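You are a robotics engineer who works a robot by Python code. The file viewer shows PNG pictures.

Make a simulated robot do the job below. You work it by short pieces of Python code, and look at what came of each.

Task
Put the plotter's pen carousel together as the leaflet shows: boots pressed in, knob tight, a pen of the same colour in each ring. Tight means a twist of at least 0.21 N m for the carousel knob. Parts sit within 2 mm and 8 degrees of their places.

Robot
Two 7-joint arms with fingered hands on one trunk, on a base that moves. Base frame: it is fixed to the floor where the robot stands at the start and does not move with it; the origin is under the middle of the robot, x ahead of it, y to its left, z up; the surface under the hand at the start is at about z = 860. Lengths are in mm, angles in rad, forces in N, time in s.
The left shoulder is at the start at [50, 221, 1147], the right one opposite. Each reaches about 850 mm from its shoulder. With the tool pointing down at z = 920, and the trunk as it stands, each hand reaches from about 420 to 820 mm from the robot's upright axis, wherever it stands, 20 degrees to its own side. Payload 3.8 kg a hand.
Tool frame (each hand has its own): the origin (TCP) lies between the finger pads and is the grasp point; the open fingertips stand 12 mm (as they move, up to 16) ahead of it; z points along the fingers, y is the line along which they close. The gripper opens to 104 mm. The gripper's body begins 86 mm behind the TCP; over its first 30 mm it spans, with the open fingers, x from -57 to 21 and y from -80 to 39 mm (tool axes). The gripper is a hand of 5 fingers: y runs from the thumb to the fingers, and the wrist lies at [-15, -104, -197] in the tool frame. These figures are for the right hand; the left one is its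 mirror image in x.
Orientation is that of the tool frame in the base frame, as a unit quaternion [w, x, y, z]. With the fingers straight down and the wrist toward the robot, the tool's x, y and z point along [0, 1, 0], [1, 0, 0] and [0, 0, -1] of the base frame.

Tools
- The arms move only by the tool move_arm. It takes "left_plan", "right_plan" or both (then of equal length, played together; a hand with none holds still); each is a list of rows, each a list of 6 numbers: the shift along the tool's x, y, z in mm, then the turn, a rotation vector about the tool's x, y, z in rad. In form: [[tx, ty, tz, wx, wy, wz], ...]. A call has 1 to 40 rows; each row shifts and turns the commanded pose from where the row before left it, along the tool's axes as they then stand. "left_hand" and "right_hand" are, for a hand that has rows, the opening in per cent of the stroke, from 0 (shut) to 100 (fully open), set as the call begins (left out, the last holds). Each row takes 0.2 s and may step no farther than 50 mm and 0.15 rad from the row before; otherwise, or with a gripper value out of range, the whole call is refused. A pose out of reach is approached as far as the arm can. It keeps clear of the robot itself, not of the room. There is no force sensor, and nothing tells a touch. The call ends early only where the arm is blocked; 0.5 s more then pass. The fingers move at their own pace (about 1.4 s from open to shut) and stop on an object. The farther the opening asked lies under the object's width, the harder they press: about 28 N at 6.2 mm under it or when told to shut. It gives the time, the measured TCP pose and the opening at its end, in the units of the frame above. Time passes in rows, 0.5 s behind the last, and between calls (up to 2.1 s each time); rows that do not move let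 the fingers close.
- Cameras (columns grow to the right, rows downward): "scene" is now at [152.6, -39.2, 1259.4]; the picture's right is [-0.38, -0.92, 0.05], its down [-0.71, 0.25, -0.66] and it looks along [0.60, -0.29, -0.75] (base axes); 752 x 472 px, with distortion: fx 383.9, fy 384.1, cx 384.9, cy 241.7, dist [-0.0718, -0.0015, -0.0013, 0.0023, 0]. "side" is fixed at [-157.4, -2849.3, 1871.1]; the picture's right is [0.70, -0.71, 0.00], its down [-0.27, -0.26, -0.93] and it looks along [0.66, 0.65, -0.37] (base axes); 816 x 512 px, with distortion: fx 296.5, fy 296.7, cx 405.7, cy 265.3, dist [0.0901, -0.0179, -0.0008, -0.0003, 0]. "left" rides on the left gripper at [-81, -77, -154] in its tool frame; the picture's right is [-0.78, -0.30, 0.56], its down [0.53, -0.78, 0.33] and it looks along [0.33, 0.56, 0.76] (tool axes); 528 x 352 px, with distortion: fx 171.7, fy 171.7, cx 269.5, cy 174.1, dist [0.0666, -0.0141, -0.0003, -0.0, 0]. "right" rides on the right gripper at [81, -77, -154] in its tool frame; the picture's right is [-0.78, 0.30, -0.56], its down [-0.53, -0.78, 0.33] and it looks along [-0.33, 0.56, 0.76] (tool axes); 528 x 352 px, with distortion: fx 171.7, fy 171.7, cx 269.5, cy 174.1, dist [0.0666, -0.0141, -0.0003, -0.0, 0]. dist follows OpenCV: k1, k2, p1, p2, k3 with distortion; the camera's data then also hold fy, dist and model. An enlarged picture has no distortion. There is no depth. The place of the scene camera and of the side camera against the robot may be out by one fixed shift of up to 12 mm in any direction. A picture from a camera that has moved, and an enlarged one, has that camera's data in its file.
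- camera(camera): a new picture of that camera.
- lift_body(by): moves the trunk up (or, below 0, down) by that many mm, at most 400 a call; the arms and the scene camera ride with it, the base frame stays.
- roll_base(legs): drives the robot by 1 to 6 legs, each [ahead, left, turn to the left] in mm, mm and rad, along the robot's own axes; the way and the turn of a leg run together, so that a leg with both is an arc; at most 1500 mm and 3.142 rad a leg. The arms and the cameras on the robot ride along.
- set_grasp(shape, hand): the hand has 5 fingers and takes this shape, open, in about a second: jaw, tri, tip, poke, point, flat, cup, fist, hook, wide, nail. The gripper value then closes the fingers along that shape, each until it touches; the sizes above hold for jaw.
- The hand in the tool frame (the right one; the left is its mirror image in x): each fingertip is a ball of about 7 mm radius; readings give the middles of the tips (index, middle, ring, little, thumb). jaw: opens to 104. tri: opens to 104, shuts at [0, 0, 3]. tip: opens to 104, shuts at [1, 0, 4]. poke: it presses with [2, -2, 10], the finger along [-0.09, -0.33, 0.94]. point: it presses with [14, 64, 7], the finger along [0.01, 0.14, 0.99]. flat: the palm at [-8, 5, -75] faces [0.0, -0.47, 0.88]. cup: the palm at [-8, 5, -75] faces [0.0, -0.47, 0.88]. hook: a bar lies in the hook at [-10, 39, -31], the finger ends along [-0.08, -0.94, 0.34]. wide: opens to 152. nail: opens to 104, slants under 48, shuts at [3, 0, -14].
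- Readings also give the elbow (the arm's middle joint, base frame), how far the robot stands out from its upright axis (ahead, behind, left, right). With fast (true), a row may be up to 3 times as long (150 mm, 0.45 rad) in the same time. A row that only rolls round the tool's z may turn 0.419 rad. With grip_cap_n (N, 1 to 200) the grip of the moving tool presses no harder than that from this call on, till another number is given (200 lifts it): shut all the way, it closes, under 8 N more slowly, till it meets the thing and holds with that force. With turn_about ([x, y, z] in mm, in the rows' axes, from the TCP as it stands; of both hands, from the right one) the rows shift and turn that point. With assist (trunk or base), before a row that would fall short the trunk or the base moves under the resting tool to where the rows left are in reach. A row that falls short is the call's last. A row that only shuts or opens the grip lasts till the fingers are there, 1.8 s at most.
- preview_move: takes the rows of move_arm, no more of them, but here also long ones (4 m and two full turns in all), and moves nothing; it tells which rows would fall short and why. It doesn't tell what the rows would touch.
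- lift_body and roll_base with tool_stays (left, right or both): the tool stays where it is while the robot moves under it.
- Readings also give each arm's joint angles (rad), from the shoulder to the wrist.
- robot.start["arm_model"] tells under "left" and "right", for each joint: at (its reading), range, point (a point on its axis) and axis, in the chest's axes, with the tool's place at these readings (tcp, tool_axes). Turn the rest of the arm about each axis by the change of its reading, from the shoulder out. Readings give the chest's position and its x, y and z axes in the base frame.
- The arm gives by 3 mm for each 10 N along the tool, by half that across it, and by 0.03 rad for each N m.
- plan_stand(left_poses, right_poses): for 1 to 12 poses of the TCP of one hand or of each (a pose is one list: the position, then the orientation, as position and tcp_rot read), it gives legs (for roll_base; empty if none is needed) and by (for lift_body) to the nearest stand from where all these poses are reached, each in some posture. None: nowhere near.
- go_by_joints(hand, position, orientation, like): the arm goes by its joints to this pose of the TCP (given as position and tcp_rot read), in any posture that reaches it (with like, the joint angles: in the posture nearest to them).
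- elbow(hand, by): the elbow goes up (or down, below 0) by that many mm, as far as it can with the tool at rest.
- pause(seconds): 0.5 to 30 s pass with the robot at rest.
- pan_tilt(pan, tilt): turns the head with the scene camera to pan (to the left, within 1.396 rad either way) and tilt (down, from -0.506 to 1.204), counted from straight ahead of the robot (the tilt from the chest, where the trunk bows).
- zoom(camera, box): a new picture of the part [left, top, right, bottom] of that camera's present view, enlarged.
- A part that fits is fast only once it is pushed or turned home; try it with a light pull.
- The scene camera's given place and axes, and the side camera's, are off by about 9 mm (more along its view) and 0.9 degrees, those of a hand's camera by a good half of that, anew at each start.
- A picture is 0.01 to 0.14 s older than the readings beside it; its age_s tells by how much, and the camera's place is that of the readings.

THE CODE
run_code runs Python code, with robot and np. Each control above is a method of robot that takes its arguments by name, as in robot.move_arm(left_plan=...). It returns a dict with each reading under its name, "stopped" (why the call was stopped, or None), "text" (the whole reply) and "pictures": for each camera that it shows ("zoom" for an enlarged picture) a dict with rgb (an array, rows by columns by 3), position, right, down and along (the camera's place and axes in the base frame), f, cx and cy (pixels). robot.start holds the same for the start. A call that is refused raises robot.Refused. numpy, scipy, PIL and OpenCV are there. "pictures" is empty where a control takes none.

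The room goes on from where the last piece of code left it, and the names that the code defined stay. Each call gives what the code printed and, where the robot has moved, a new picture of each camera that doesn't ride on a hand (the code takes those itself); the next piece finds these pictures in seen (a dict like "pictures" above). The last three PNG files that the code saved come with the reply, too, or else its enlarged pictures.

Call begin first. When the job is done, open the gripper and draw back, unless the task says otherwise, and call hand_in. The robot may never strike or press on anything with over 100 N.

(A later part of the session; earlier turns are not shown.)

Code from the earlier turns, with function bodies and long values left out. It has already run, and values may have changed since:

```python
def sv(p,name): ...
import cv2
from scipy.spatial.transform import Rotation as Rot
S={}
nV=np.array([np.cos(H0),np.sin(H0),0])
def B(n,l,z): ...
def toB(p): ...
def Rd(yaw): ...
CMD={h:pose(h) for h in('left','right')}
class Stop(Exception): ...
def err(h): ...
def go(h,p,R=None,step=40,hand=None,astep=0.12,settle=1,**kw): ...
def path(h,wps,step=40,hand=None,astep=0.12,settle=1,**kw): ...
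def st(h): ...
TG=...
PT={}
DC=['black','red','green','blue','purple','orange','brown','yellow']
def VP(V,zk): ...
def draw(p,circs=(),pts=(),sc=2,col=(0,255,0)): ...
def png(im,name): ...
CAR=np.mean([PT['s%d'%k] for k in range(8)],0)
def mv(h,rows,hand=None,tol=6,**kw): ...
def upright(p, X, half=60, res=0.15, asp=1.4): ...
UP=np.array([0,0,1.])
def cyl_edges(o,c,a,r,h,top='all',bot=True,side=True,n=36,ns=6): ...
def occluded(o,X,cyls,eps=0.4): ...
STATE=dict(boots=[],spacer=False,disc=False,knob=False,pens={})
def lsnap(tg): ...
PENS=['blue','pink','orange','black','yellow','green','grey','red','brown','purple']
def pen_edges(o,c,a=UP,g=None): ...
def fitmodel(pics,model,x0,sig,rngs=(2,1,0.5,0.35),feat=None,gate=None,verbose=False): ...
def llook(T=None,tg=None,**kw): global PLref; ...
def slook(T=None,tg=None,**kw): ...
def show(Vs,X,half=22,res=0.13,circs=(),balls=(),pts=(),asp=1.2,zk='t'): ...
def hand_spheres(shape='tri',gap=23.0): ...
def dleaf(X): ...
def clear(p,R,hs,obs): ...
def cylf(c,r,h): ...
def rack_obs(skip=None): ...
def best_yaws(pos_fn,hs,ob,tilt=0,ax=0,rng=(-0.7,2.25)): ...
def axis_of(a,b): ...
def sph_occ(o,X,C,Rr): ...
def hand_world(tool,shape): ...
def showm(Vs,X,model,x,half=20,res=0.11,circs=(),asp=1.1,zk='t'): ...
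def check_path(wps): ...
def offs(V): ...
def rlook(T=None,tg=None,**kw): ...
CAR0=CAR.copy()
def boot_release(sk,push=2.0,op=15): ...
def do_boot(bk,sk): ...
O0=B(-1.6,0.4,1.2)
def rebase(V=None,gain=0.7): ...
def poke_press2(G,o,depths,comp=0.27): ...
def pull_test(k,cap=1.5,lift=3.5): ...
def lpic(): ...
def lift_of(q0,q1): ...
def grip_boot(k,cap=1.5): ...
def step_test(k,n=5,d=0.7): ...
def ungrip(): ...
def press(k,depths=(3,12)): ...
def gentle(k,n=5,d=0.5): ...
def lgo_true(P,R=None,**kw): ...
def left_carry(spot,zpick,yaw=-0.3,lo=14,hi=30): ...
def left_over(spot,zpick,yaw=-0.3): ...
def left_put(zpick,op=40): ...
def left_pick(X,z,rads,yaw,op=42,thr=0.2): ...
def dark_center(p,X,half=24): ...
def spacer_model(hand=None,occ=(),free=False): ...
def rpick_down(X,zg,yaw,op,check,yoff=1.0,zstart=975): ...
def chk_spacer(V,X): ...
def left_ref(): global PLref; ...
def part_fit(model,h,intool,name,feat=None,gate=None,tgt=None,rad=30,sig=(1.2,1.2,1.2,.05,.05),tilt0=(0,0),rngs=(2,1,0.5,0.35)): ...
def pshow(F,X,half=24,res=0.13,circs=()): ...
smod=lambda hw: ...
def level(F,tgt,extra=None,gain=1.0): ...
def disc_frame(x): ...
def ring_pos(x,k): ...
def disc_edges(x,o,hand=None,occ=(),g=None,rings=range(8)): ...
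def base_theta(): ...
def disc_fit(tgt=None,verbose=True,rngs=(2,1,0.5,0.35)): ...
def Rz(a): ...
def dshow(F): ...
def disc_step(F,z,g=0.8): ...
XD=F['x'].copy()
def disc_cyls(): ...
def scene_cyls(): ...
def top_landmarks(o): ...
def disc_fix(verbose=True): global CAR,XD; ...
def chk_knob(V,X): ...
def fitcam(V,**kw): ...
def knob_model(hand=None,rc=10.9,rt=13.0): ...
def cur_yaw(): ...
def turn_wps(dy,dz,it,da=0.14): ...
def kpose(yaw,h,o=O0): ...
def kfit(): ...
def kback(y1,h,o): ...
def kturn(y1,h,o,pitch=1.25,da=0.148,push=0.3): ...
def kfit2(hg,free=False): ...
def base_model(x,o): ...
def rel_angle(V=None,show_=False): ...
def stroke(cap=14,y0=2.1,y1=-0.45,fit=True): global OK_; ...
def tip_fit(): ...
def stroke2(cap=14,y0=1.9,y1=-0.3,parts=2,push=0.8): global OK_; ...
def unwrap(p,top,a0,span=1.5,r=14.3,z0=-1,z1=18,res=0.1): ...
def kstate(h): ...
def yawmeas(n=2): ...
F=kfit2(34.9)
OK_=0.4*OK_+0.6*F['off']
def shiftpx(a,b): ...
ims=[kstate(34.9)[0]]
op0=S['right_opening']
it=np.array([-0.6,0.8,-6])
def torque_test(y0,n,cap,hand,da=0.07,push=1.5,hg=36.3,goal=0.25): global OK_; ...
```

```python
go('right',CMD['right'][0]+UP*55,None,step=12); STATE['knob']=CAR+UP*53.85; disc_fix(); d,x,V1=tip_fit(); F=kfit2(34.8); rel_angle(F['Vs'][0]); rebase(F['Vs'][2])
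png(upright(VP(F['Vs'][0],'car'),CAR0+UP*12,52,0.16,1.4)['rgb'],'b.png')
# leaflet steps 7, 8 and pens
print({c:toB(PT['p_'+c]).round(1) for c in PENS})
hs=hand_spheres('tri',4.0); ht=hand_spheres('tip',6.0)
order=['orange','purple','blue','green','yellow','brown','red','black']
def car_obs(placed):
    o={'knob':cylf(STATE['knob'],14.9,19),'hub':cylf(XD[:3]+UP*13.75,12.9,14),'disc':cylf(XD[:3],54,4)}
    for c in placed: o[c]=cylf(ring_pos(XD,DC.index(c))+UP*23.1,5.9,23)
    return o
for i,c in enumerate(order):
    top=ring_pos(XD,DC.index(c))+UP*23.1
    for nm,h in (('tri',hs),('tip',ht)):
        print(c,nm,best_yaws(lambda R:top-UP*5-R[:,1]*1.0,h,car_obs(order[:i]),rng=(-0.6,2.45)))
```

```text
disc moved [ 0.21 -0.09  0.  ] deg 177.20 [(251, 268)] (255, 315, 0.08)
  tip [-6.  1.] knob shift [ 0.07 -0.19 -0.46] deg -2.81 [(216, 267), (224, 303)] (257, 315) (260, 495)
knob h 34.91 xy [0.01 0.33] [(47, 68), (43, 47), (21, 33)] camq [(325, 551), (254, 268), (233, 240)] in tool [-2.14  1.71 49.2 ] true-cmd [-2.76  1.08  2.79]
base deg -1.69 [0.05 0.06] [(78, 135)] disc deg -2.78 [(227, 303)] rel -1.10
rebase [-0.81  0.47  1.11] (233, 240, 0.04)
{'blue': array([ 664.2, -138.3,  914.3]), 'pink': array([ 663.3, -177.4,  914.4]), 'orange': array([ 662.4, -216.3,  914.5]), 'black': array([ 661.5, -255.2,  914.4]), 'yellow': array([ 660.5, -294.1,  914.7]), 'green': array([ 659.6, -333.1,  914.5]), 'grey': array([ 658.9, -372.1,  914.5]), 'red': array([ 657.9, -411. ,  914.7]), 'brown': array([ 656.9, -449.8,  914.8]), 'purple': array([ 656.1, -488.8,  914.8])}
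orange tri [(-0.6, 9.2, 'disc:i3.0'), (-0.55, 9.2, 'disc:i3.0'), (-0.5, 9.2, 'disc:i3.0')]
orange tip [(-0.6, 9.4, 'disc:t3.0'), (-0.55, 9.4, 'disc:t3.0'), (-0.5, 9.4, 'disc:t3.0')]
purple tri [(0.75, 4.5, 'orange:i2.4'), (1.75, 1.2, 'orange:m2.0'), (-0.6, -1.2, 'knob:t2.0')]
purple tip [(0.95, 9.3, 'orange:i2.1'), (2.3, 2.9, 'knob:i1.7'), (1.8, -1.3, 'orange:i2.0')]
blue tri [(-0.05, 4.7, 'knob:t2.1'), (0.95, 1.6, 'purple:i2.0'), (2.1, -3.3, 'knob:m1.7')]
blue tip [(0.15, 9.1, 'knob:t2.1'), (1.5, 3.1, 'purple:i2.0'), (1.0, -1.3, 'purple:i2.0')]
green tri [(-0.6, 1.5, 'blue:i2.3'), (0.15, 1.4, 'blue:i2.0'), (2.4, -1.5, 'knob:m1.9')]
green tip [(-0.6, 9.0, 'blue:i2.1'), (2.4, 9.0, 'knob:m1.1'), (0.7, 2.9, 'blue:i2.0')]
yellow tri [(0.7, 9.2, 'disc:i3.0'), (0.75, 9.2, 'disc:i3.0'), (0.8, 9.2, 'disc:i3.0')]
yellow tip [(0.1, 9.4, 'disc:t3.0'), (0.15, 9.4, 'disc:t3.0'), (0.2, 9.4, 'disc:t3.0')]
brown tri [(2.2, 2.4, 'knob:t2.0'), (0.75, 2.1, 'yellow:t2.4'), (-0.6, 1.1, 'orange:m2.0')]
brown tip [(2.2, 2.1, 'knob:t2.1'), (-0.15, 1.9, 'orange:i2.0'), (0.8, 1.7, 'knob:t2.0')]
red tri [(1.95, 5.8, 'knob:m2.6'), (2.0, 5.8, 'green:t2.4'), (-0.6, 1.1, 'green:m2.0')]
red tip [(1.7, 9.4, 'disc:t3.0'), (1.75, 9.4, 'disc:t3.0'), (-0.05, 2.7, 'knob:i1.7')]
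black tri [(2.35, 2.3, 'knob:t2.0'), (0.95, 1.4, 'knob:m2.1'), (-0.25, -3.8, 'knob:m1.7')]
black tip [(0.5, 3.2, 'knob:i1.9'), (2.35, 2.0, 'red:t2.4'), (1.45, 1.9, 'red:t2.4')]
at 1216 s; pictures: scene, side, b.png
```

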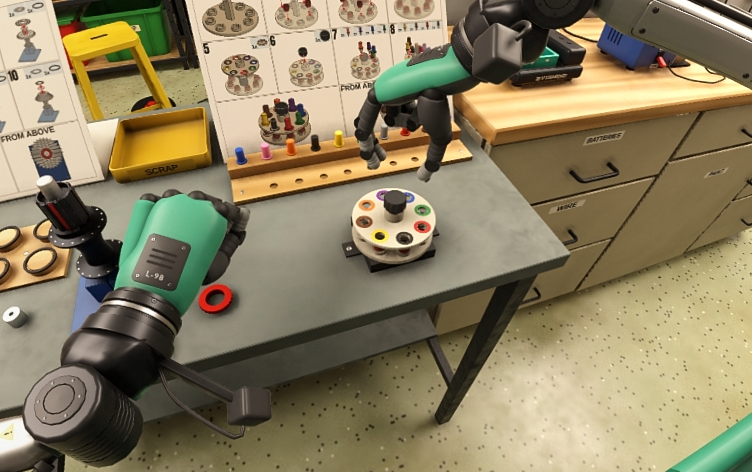

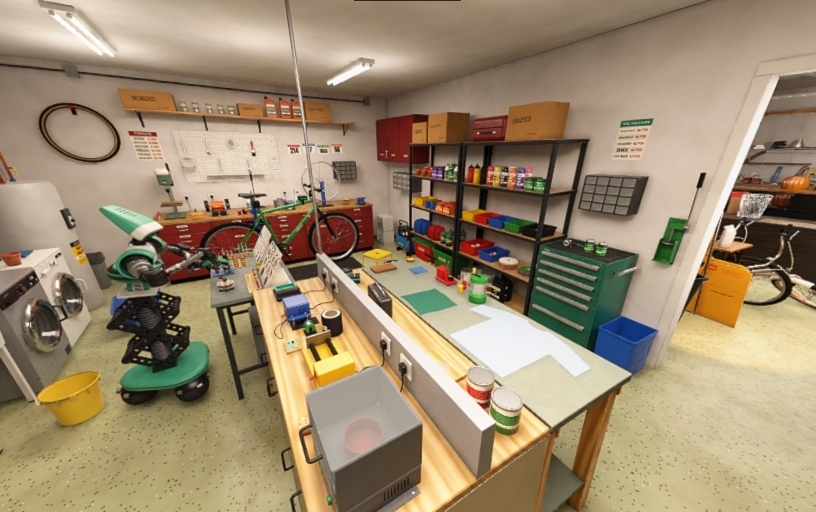

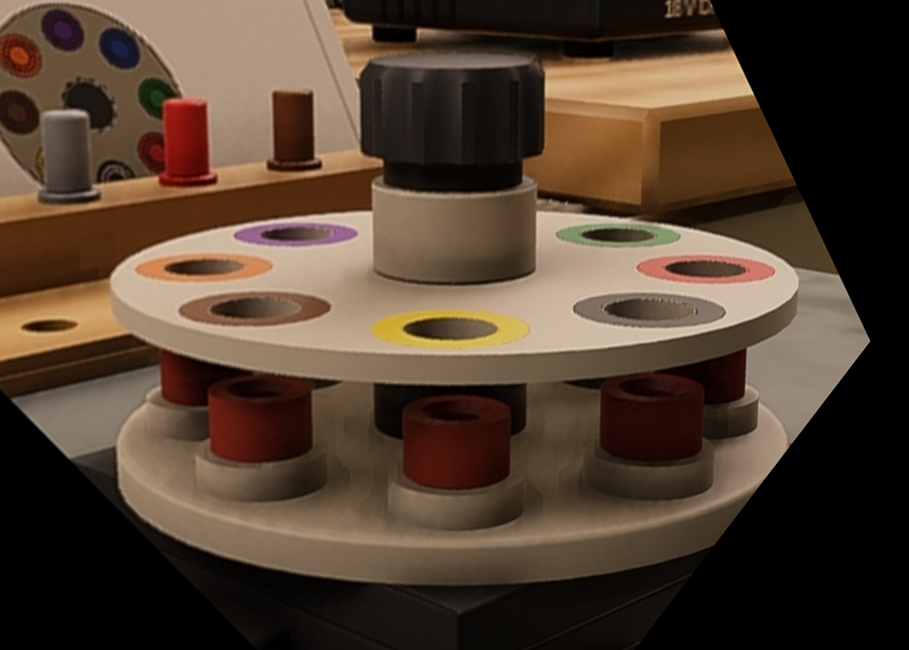

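```python
import types
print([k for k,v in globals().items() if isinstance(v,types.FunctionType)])
print(S['right_shape'])
z=robot.zoom(camera='scene',box=[205,0,455,157]); sv(z['pictures']['zoom'],'a.png')
Vl=lsnap({'t':(B(730,-400,960),70)}); sv(Vl['z']['t'],'b.png')
```

```text
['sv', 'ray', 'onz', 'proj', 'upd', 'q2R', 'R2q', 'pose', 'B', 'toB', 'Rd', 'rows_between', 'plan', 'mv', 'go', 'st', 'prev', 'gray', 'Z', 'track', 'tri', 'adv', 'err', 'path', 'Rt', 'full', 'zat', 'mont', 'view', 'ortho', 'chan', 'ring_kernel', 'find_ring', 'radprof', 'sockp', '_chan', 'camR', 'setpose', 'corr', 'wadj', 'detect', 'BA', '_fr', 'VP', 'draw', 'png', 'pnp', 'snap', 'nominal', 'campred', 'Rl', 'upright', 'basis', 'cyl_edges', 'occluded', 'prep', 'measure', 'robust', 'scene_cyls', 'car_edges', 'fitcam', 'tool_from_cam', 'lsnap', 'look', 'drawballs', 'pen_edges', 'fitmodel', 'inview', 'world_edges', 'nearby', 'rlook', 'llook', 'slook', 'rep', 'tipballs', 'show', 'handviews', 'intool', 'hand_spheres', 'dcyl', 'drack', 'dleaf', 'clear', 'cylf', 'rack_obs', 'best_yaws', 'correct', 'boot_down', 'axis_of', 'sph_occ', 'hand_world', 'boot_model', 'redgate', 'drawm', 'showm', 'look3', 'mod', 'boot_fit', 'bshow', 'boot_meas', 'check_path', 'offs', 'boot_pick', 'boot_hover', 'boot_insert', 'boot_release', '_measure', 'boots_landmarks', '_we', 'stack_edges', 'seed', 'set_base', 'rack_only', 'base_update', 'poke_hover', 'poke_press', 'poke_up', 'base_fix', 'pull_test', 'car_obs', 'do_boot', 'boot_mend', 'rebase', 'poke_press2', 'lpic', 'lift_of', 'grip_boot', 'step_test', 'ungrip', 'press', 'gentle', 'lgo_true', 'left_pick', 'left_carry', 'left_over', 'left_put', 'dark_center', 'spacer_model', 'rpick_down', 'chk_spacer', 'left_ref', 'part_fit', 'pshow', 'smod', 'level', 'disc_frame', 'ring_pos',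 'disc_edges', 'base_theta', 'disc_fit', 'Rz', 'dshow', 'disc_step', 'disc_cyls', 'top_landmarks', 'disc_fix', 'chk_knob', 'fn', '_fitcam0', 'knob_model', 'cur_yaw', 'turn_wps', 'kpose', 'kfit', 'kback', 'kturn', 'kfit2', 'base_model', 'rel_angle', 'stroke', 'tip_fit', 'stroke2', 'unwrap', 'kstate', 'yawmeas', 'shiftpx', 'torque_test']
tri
at 1216 s; pictures: a.png, b.png
```

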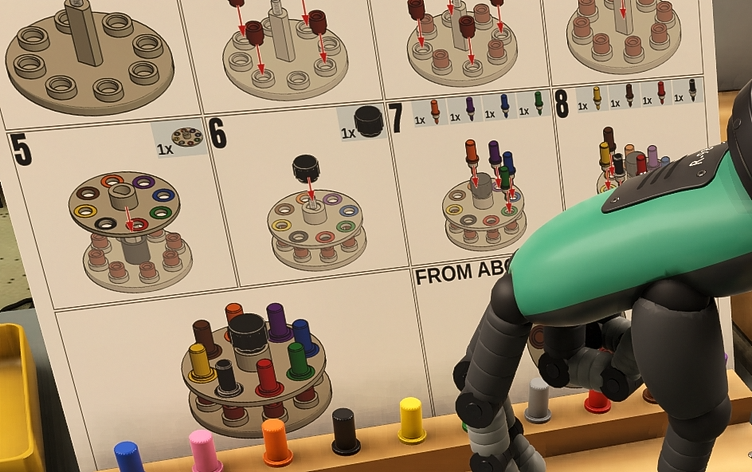

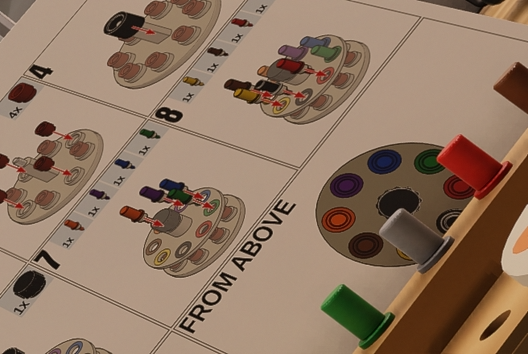

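```python
ho=hand_spheres('tri',22.0)
for c in order:
    top=PT['p_'+c]; ob=rack_obs(c)
    print(c,[(y,clear(top-UP*4-Rd(y)[:,1],Rd(y),ho,ob)) for y in (-0.3,0,0.3,0.6,0.9)])
z=robot.zoom(camera='scene',box=[330,20,410,90]); sv(z['pictures']['zoom'],'a.png')
```

```text
orange [(-0.3, (10.2, 'rack:i3.0')), (0, (10.0, 'rack:i3.0')), (0.3, (10.0, 'rack:i3.0')), (0.6, (8.0, 'pink:i2.3')), (0.9, (2.4, 'pink:i2.1'))]
purple [(-0.3, (10.5, 'rack:i3.0')), (0, (10.3, 'rack:i3.0')), (0.3, (10.3, 'rack:i3.0')), (0.6, (8.1, 'brown:i2.3')), (0.9, (2.5, 'brown:i2.1'))]
blue [(-0.3, (10.0, 'rack:i3.0')), (0, (9.8, 'rack:i3.0')), (0.3, (9.8, 'rack:i3.0')), (0.6, (9.8, 'rack:i3.0')), (0.9, (9.5, 'pink:t2.6'))]
green [(-0.3, (10.1, 'rack:i3.0')), (0, (10.0, 'rack:i3.0')), (0.3, (10.0, 'rack:i3.0')), (0.6, (8.0, 'yellow:i2.3')), (0.9, (2.3, 'yellow:i2.1'))]
yellow [(-0.3, (10.4, 'rack:i3.0')), (0, (10.2, 'rack:i3.0')), (0.3, (10.2, 'rack:i3.0')), (0.6, (8.0, 'black:i2.3')), (0.9, (2.5, 'black:i2.1'))]
brown [(-0.3, (10.4, 'rack:i3.0')), (0, (10.3, 'rack:i3.0')), (0.3, (10.3, 'rack:i3.0')), (0.6, (7.9, 'red:i2.3')), (0.9, (2.3, 'red:i2.1'))]
red [(-0.3, (10.4, 'rack:i3.0')), (0, (10.2, 'rack:i3.0')), (0.3, (10.2, 'rack:i3.0')), (0.6, (8.0, 'grey:i2.3')), (0.9, (2.4, 'grey:i2.1'))]
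black [(-0.3, (10.1, 'rack:i3.0')), (0, (9.9, 'rack:i3.0')), (0.3, (9.9, 'rack:i3.0')), (0.6, (8.0, 'orange:i2.3')), (0.9, (2.3, 'orange:i2.1'))]
at 1216 s; pictures: a.png
```

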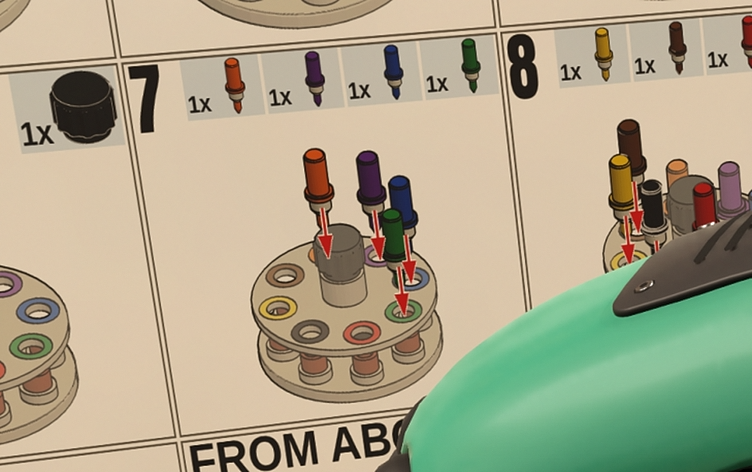

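```python
ZT=1000
def chk_pen(V,X):
    hw=hand_world(V['tool'],'tri')
    def mod(x,o):
        X_,T,O=pen_edges(o,x[:3]); m=~sph_occ(o,X_,*hw); return X_[m],T[m],O[m]
    try: x,sd,q=fitmodel([VP(V,'t')],mod,X,[1.5,1.5,.02],rngs=(1.5,0.8,0.5,0.35))
    except Exception as e: return None,(0,0)
    return (x if q[0][0]>0.35*q[0][1] else None),q[0]
def rack_tg(X):
    tg={'car':TG['car'],'t':(X-UP*10,28)}; l=toB(X)[1]
    for i,dl in enumerate((-75,75)):
        if -520<l+dl<-110: tg['n%d'%i]=(B(655,l+dl,903),55)
    return tg
def pen_down(c,yaw=0.4,depth=4.0,op=22):
    X=PT['p_'+c]; R=Rd(yaw); G=X-UP*depth-R[:,1]*0.8; p=CMD['right'][0]
    wps=[(np.r_[p[:2],max(p[2],975)],None),(np.r_[G[:2],975]-nV*10,R),(G+UP*42-O0,R,20)]
    check_path(wps+[(G,R),(np.r_[G[:2],ZT],R)]); path('right',wps,hand=op,settle=2); os_=[]; ds=[]
    for dz in (42,26,17):
        if dz!=42: go('right',G+UP*dz+np.mean(ds,0)-np.mean(os_,0),None,step=8)
        V=rlook(tg=rack_tg(X)); Y,q=chk_pen(V,X); os_.append(offs(V)); print(dz,V['q'],'pen',None if Y is None else toB(Y-X),q,'off',toB(offs(V)))
        if Y is None or np.linalg.norm(Y-X)>2.5 or np.linalg.norm(offs(V))>6: png(draw(VP(V,'t'),[(X,5.85)]),'a.png'); raise Stop('pen not where expected')
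        ds.append((Y-X)*[1,1,0])
    o=np.average(os_,0,[1,1.5,2]); G=G+np.mean(ds,0)
    go('right',G-o,None,step=5); V=rlook(tg=rack_tg(X)); e=V['tool'][0]-G; Y,q=chk_pen(V,X)
    print('at pen',toB(e),V['q'],'pen',None if Y is None else toB(Y-X),q)
    if np.linalg.norm(e)>1.0 and np.linalg.norm(e)<3: go('right',CMD['right'][0]-0.7*e,None); V=rlook(tg=rack_tg(X)); print('at pen',toB(V['tool'][0]-G))
    return V,G
V,G=pen_down('orange'); st('right')
Vs=slook(tg=rack_tg(PT['p_orange']))
png(show([V,Vs],PT['p_orange']-UP*8,half=26,res=0.13,circs=[(PT['p_orange'],5.85)]),'a.png')
```

```text
42 (198, 284, 0.12) pen [-0.13 -0.03  0.  ] (33, 49) off [-1.91  1.14  1.25]
26 (186, 275, 0.13) pen [-0.18 -0.16  0.  ] (36, 49) off [-1.56  0.67  0.73]
17 (179, 268, 0.12) pen [-0.1  -0.13  0.  ] (33, 49) off [-0.96  0.13  0.96]
at pen [-0.03 -0.79  0.37] (189, 304, 0.13) pen [-0.1  -0.22  0.  ] (36, 47)
right t 1222.2 cmdB [ 662.9 -217.2  909.6] err [0.2 0.1 1.1] [8. 3. 4.] open 21.9 J [ 1.58  0.56 -1.48  1.31  1.22 -0.95  0.42] elb [ 308. -471. 1112.]
at 1222 s; pictures: scene, side, a.png
```

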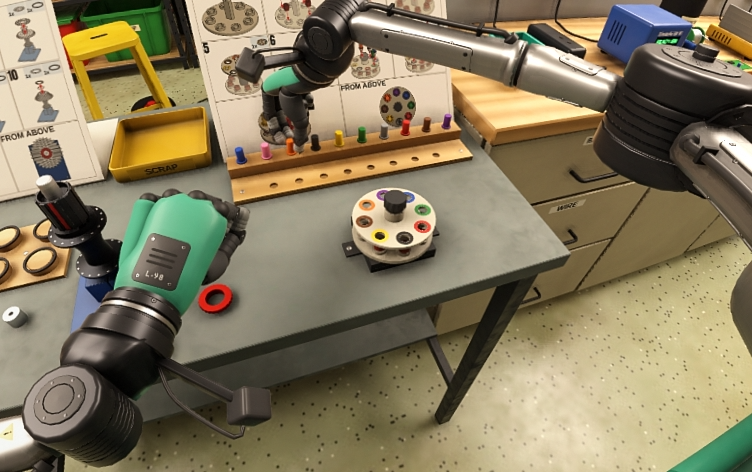

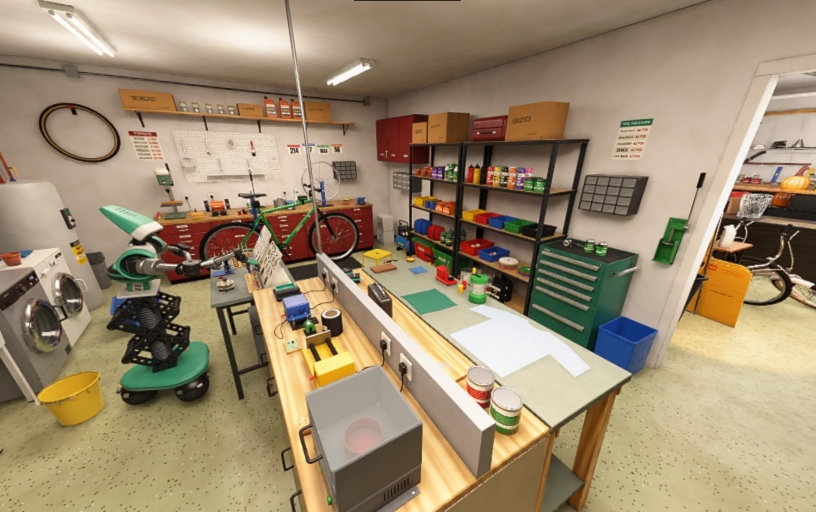

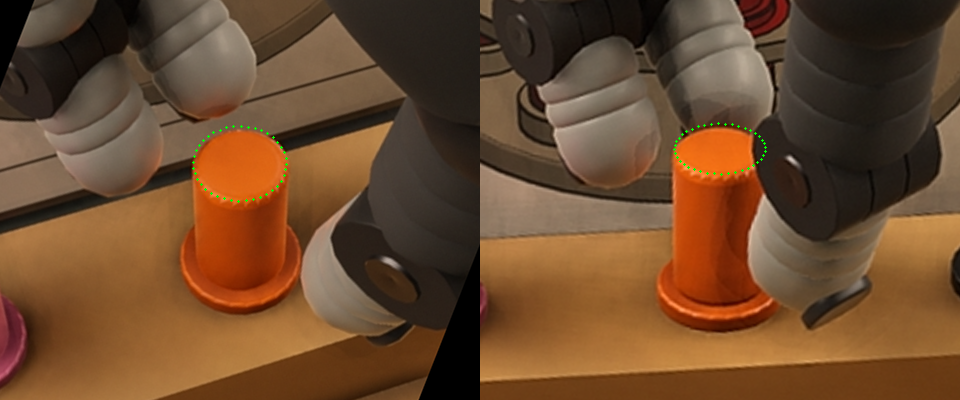

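```python
mv('right',[[0]*6]*4,hand=0,grip_cap_n=6); ft=S['right_fingertips']; print('opening',S['right_opening'],ft[0][1]-ft[4][1],ft)
STATE['rack'].remove('orange')
path('right',[(CMD['right'][0]+UP*12,None,3),(CMD['right'][0]+UP*36,None,6)],settle=1); ft=S['right_fingertips']; print('opening',S['right_opening'],ft[0][1]-ft[4][1])
X=PT['p_orange']+UP*36; tg=rack_tg(X); tg['t']=(X-UP*22,36)
V=rlook(tg=tg); Vs=slook(tg=tg); Vl=lsnap(tg)
png(show([v for v in (V,Vs,Vl) if 't' in v['z']],X-UP*24,half=34,res=0.15,asp=0.9,circs=[(X,5.85)]),'a.png')
```

```text
opening 3.9 21.9 [[8.7, 10.9, 4.0], [-8.4, 5.5, 2.8], [-25.4, -7.2, -60.1], [-36.0, -8.1, -65.2], [-1.1, -11.0, 3.4]]
opening 2.6 20.799999999999997
at 1226 s; pictures: scene, side, a.png
```

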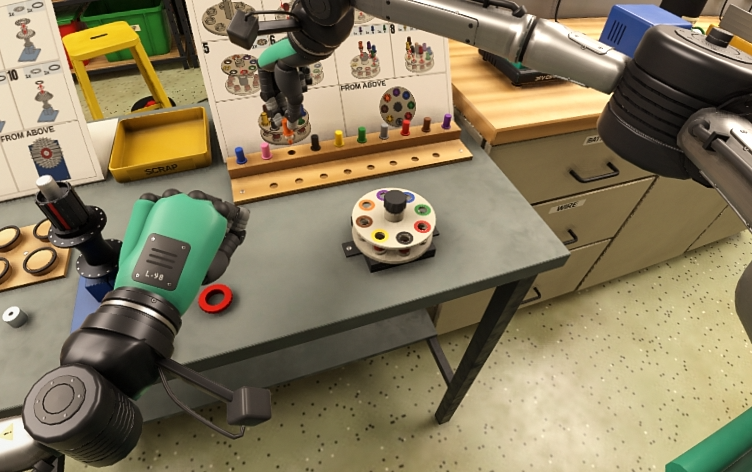

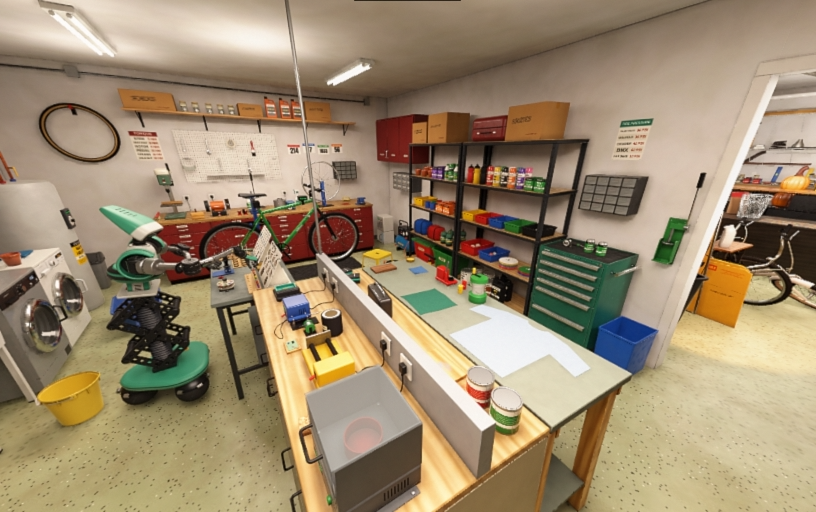

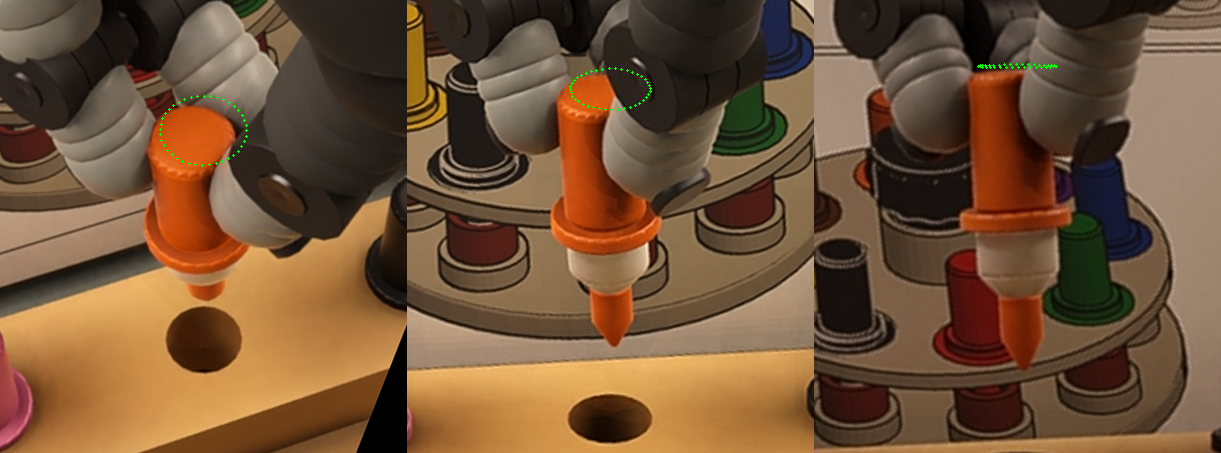

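```python
PL=44.7
def pen_model(hand=None):
    def f(x,o):
        a=axis_of(x[3],x[4]); c=x[:3]
        E=[cyl_edges(o,c-a*0.5,a,5.6,0,top='back',bot=False,side=False,n=24),cyl_edges(o,c-a*1,a,5.85,19.5,top=None,bot=False,ns=10),
           cyl_edges(o,c-a*21.1,a,8.2,2,top='back',side=False,n=32),cyl_edges(o,c-a*23.6,a,5.8,6.5,top=None,bot=False,ns=5),cyl_edges(o,c-a*33.8,a,3.0,5.6,top=None,bot=False,ns=6)]
        X,T,O,K=[np.concatenate(z) for z in zip(*E)]
        m=~occluded(o,X,[(c-a*0.8,a,5.5,21),(c-a*21.3,a,7.9,1.7),(c-a*23,a,5.4,8),(XD[:3]-UP*0.2,UP,53.8,3.6)]+disc_cyls())
        if hand is not None: m&=~sph_occ(o,X,*hand)
        return X[m],T[m],O[m]
    return f
def ring_of(c): return ring_pos(XD,DC.index(c))
def pen_fit(c,it,a0=UP,verbose=True,rngs=(2,1,0.5,0.35)):
    T=CMD['right'][0]; tg={'car':TG['car'],'t':(T-UP*18,32)}
    Vs=[llook(tg=tg),slook(tg=tg),rlook(tg=tg)]; p,R=Vs[2]['tool']
    mod=pen_model(hand_world((p,R),'tri')); best=None; ab=toB(a0)
    starts=[np.r_[p+R@np.array(it),ab[:2]/ab[2]]]
    for k in range(5):
        x0=starts[0].copy()
        if k: d=R[:,(k-1)//2]*(1.5 if k%2 else -1.5); x0[:3]+=d; x0[3:]+=toB(d)[:2]/35
        x,sd,q=fitmodel([VP(V,'t') for V in Vs],mod,x0,(1.5,1.5,1.2,.06,.06),rngs=rngs); s=sum(a for a,b in q)/max(1,sum(b for a,b in q))
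        if best is None or s>best[0]: best=(s,x,sd,q)
        if s>0.62: break
    s,x,sd,q=best; a=axis_of(x[3],x[4]); col=x[:3]-a*23.1; rg=ring_of(c); tip=x[:3]-a*PL
    at=x[:3]-a*(x[2]-rg[2])/a[2]
    if verbose: print(c,'camq',[V['q'][:2] for V in Vs],'collar-ring',toB(col-rg),'axis@ring',toB(at-rg)[:2],'tilt',(x[3:5]*1000).round(),'sd',sd[:2],q,'in tool',R.T@(x[:3]-p),'true-cmd',toB(p-CMD['right'][0]))
    return dict(Vs=Vs,x=x,bot=col,mod=mod,it=R.T@(x[:3]-p),at=R.T@a,q=q,s=s,sd=sd,a=a,o=col-CMD['right'][0],tip=tip,axr=at)
def place_clear(c,yaw,gap=4,h=0,it=(1.5,0,-4)):
    R=Rd(yaw); return clear(ring_of(c)+UP*(23.1+h)-R@np.array(it),R,hand_spheres('tri',gap),car_obs(list(STATE['pens'])))
print([(round(y,1),place_clear('orange',y)) for y in np.arange(-0.6,2.4,0.3)])
def pen_hover(c,yaw,it=(1.5,0,-4),h=30):
    R=Rd(yaw); H=ring_of(c)+UP*(23.1+h)-R@np.array(it)-O0; p=CMD['right'][0]
    wps=[(np.r_[p[:2],ZT],None,15),(np.r_[H[:2],ZT],R,25),(H+UP*12,R,12),(H,R,6)]
    check_path(wps+[(H-UP*h,R)]); path('right',wps,astep=0.1,settle=2); disc_fix(); print('opening',S['right_opening'])
pen_hover('orange',1.2)
F=pen_fit('orange',(2,0,-4)); png(pshow(F,F['x'][:3]-UP*26,half=32,res=0.16),'a.png')
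```

```text
[(np.float64(-0.6), (10.2, 'disc:i3.0')), (np.float64(-0.3), (7.5, 'knob:t2.1')), (np.float64(0.0), (1.5, 'knob:t2.1')), (np.float64(0.3), (-3.1, 'knob:t2.1')), (np.float64(0.6), (-5.1, 'knob:t2.1')), (np.float64(0.9), (-3.8, 'knob:t2.1')), (np.float64(1.2), (0.4, 'knob:t2.0')), (np.float64(1.5), (6.2, 'knob:t2.1')), (np.float64(1.8), (10.2, 'disc:i3.0')), (np.float64(2.1), (10.2, 'disc:i3.0'))]
disc moved [-0.04  0.05 -0.  ] deg 177.23 [(248, 267)] (227, 260, 0.06)
opening 2.5
orange camq [(329, 551), (264, 279), (247, 265)] collar-ring [ 1.    0.05 29.67] axis@ring [ 2.95 -1.28] tilt [-66.  45.] sd [0.1  0.09] [(34, 65), (38, 49), (27, 35)] in tool [ 2.73  1.26 -3.89] true-cmd [-1.49 -0.06  0.9 ]
at 1230 s; pictures: scene, side, a.png
```

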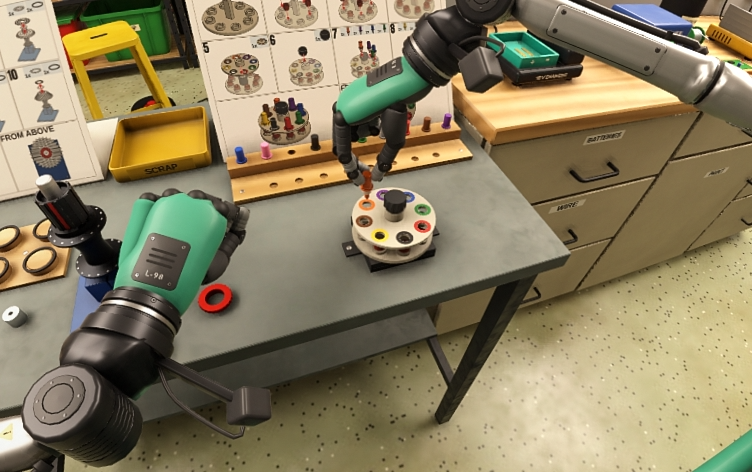

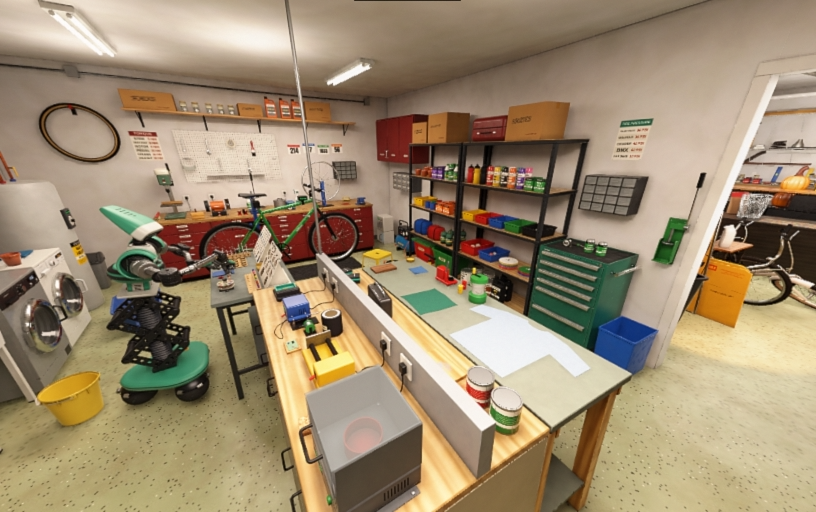

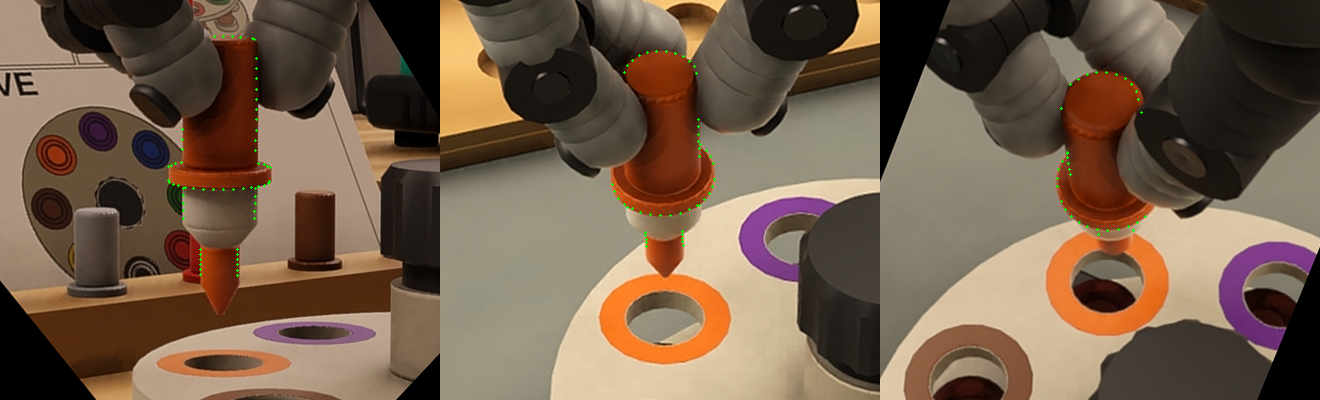

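```python
def pen_axis(c,k=0.035):
    r=ring_of(c)-XD[:3]; t=np.cross(UP,r/np.linalg.norm(r)); a=UP-k*t; return a/np.linalg.norm(a),t
def pen_line(c,h):
    a,t=pen_axis(c); return ring_of(c)+0.15*t+a*h
def pen_aim(F,c,h,dyaw=0.0,gain=1.0,o=None):
    a,t=pen_axis(c); Q=Rot.from_rotvec(UP*dyaw).as_matrix(); dR=Rot.from_rotvec(np.cross(Q@F['a'],a)*gain).as_matrix()@Q
    o=F['o'] if o is None else o
    return pen_line(c,h)-O0-dR@(o-O0),dR@CMD['right'][1],dR@F['a']
def hand_clear(gap=4,dz=0,p=None,R=None):
    p=CMD['right'][0] if p is None else p; R=CMD['right'][1] if R is None else R
    return clear(p+O0+UP*dz,R,hand_spheres('tri',gap),car_obs(list(STATE['pens'])))
c='orange'
p1,R1,a1=pen_aim(F,c,26,dyaw=0.7); print('clear at seat',hand_clear(4,-26,p1,R1),hand_clear(14,-26,p1,R1)); check_path([(p1,R1),(p1-UP*26,R1)])
go('right',p1,R1,step=3,astep=0.1,settle=2); F=pen_fit(c,F['it'],a1)
p1,R1,a1=pen_aim(F,c,14,gain=0.8); go('right',p1,R1,step=3,settle=2); F=pen_fit(c,F['it'],a1); print('want',toB(pen_line(c,14)-ring_of(c)),toB(pen_axis(c)[0])*1000)
png(pshow(F,F['x'][:3]-UP*26,half=32,res=0.16),'a.png')
```

```text
clear at seat (10.0, 'disc:t3.0') (9.8, 'disc:t3.0')
orange camq [(340, 551), (261, 274), (226, 259)] collar-ring [ 0.3  -1.11 25.3 ] axis@ring [-0.48 -0.61] tilt [ 31. -20.] sd [0.09 0.08] [(37, 58), (45, 53), (29, 34)] in tool [ 2.65  1.34 -3.94] true-cmd [-1.35 -0.39  0.12]
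orange camq [(334, 528), (242, 262), (223, 248)] collar-ring [-0.2  -0.62 14.78] axis@ring [-0.58 -0.2 ] tilt [ 26. -28.] sd [0.12 0.09] [(38, 55), (41, 53), (23, 34)] in tool [ 2.69  1.32 -3.96] true-cmd [-1.72 -0.78  0.88]
want [ 0.23 -0.25 13.99] [ 23.51 -25.9  999.39]
at 1234 s; pictures: scene, side, a.png
```

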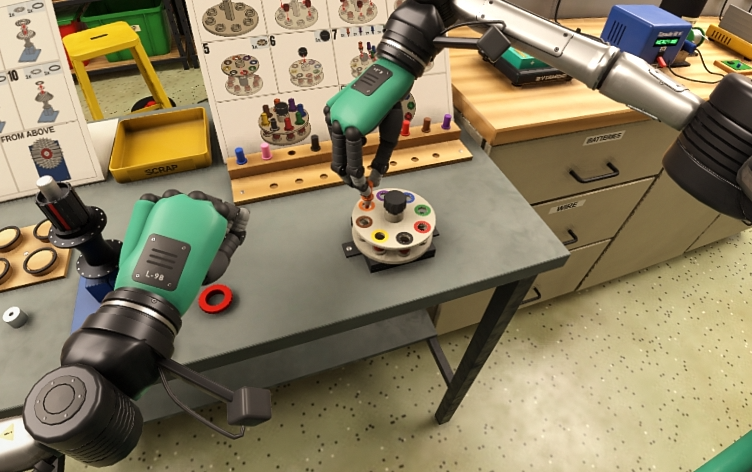

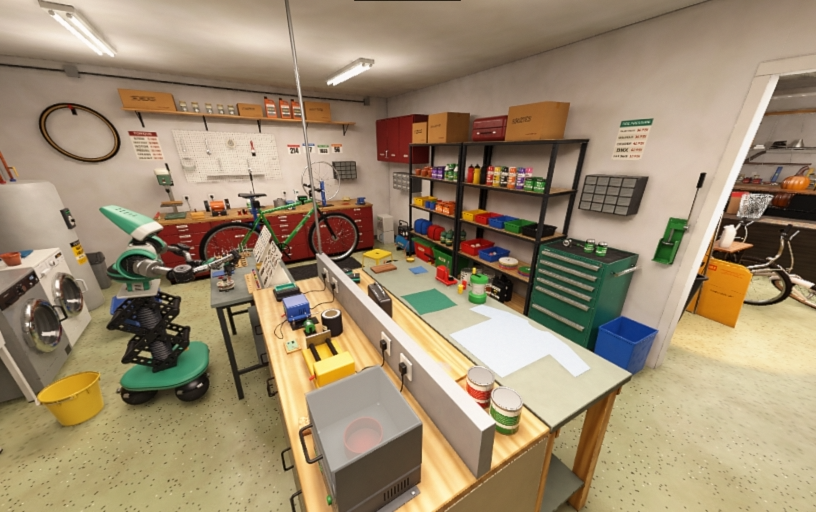

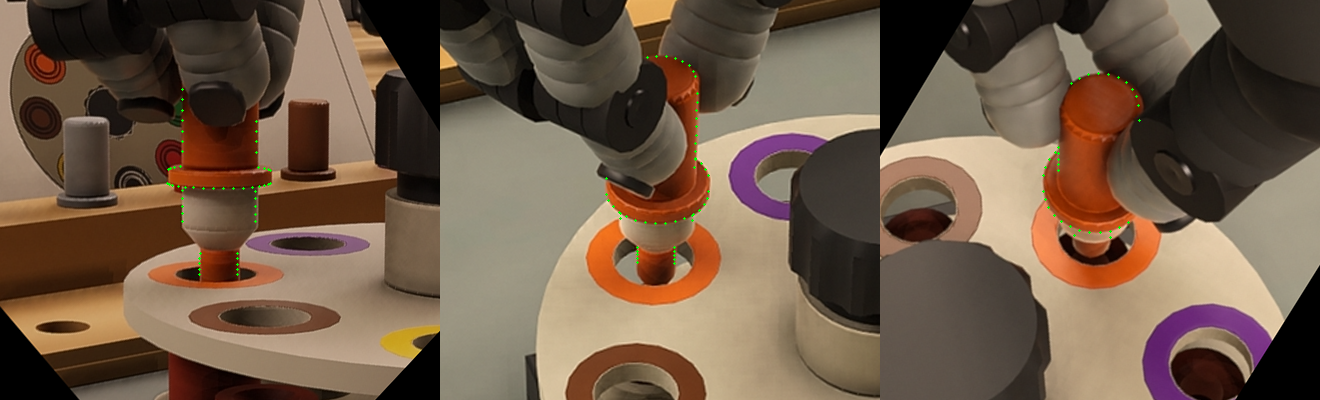

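```python
def pen_sink(c,F,hs=(9,5,2.2,-0.3),o=None):
    o=F['o'].copy() if o is None else o
    for h in hs:
        go('right',pen_line(c,h)-o,None,step=1.1,settle=1); F=pen_fit(c,F['it'],F['a'],rngs=(1.2,0.6,0.35)); hh=F['bot'][2]-ring_of(c)[2]
        if hh-max(h,0)>2.0 or F['s']<0.3: print('  lagging or unsure',round(hh,1),h,round(F['s'],2)); return F,False
        if h>8: o=0.6*o+0.4*F['o']
    return F,True
F,ok=pen_sink(c,F,o=F['o']+B(0.1,0.1,-0.2)); print(ok,S['right_opening'])
png(pshow(F,F['x'][:3]-UP*26,half=32,res=0.16),'a.png')
```

```text
orange camq [(340, 506), (240, 254), (215, 243)] collar-ring [ 0.26 -0.1   9.63] axis@ring [0.07 0.21] tilt [ 20. -32.] sd [0.14 0.1 ] [(27, 44), (32, 43), (22, 31)] in tool [ 2.8   1.33 -3.98] true-cmd [-1.51 -0.73  1.28]
orange camq [(315, 479), (211, 245), (209, 244)] collar-ring [0.16 0.2  4.9 ] axis@ring [-0.02  0.49] tilt [ 37. -59.] sd [0.11 0.09] [(29, 42), (35, 42), (29, 33)] in tool [ 2.5   0.87 -3.93] true-cmd [-1.49 -0.81  0.87]
orange camq [(297, 454), (213, 245), (206, 242)] collar-ring [0.57 0.74 2.  ] axis@ring [0.46 0.85] tilt [ 52. -55.] sd [0.11 0.08] [(28, 38), (34, 39), (28, 34)] in tool [ 2.48  0.75 -3.96] true-cmd [-0.73 -0.13  0.73]
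orange camq [(306, 440), (203, 244), (214, 240)] collar-ring [0.67 0.01 0.42] axis@ring [0.65 0.02] tilt [ 40. -39.] sd [0.1  0.09] [(19, 36), (31, 39), (29, 34)] in tool [ 2.43  0.96 -4.2 ] true-cmd [-0.85 -0.79  1.43]
True 2.2
at 1240 s; pictures: scene, side, a.png
```

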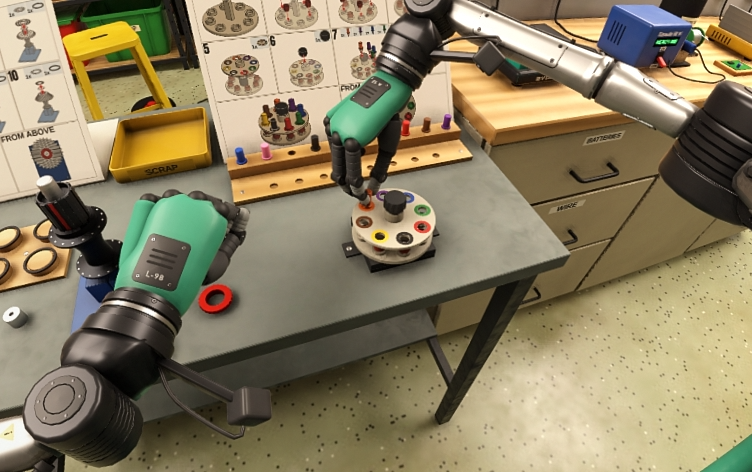

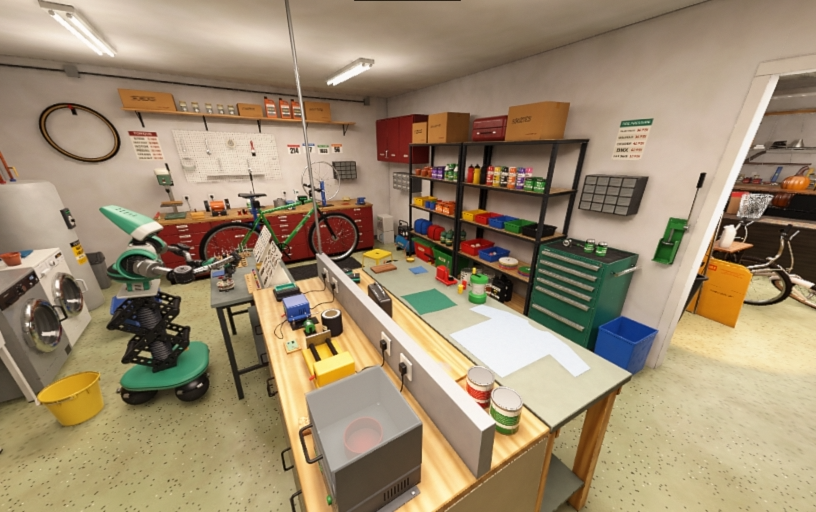

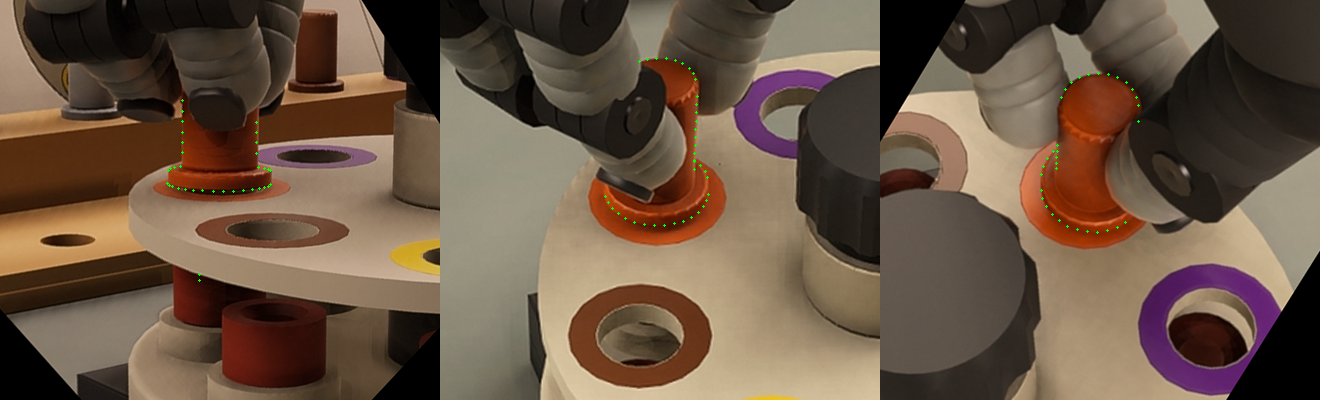

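```python
def pen_check(c,Vs=None,show_=True):
    top=ring_of(c)+UP*23.1; tg={'car':TG['car'],'t':(top-UP*16,30)}
    Vs=[llook(tg=tg),slook(tg=tg),rlook(tg=tg)]; keep=STATE['pens'].pop(c,None)
    try:
        mod=pen_model(hand_world(Vs[2]['tool'],'tri')); a=toB(pen_axis(c)[0])
        x,sd,q=fitmodel([VP(V,'t') for V in Vs if 't' in V['z']],mod,np.r_[top+23*(pen_axis(c)[0]-UP),a[:2]],(1.2,1.2,1.2,.05,.05),rngs=(1.5,0.8,0.5,0.35))
        a=axis_of(x[3],x[4]); e=x[:3]-a*23.1-ring_of(c); print('CHECK',c,'collar-ring',toB(e),'tilt deg %.1f'%np.degrees(np.arccos(a[2])),(x[3:]*1000).round(),q)
        im=showm([V for V in Vs if 't' in V['z']],top-UP*20,mod,x,30,0.16)
    finally:
        if keep is not None: STATE['pens'][c]=keep
    if show_: png(im,'a.png')
    return e,x,im
def pen_release(c,op=11):
    mv('right',[[0]*6]*3,hand=op,grip_cap_n=6); print('released',S['right_opening'])
    path('right',[(CMD['right'][0]+UP*14,None,3),(CMD['right'][0]*[1,1,0]+UP*975,None,12)],settle=2)
    STATE['pens'][c]=DC.index(c); disc_fix(); return pen_check(c)
e,x,im=pen_release('orange'); rel_angle()
```

```text
released 11.6
disc moved [-0.32  0.2  -0.  ] deg 177.64 [(235, 259)] (276, 322, 0.07)
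CHECK orange collar-ring [0.18 0.5  0.07] tilt deg 0.6 [-10.   0.] [(36, 59), (48, 56), (29, 57)]
base deg -1.00 [0.21 0.14] [(88, 135)] disc deg -2.39 [(214, 288)] rel -1.40
at 1245 s; pictures: scene, side, a.png
```

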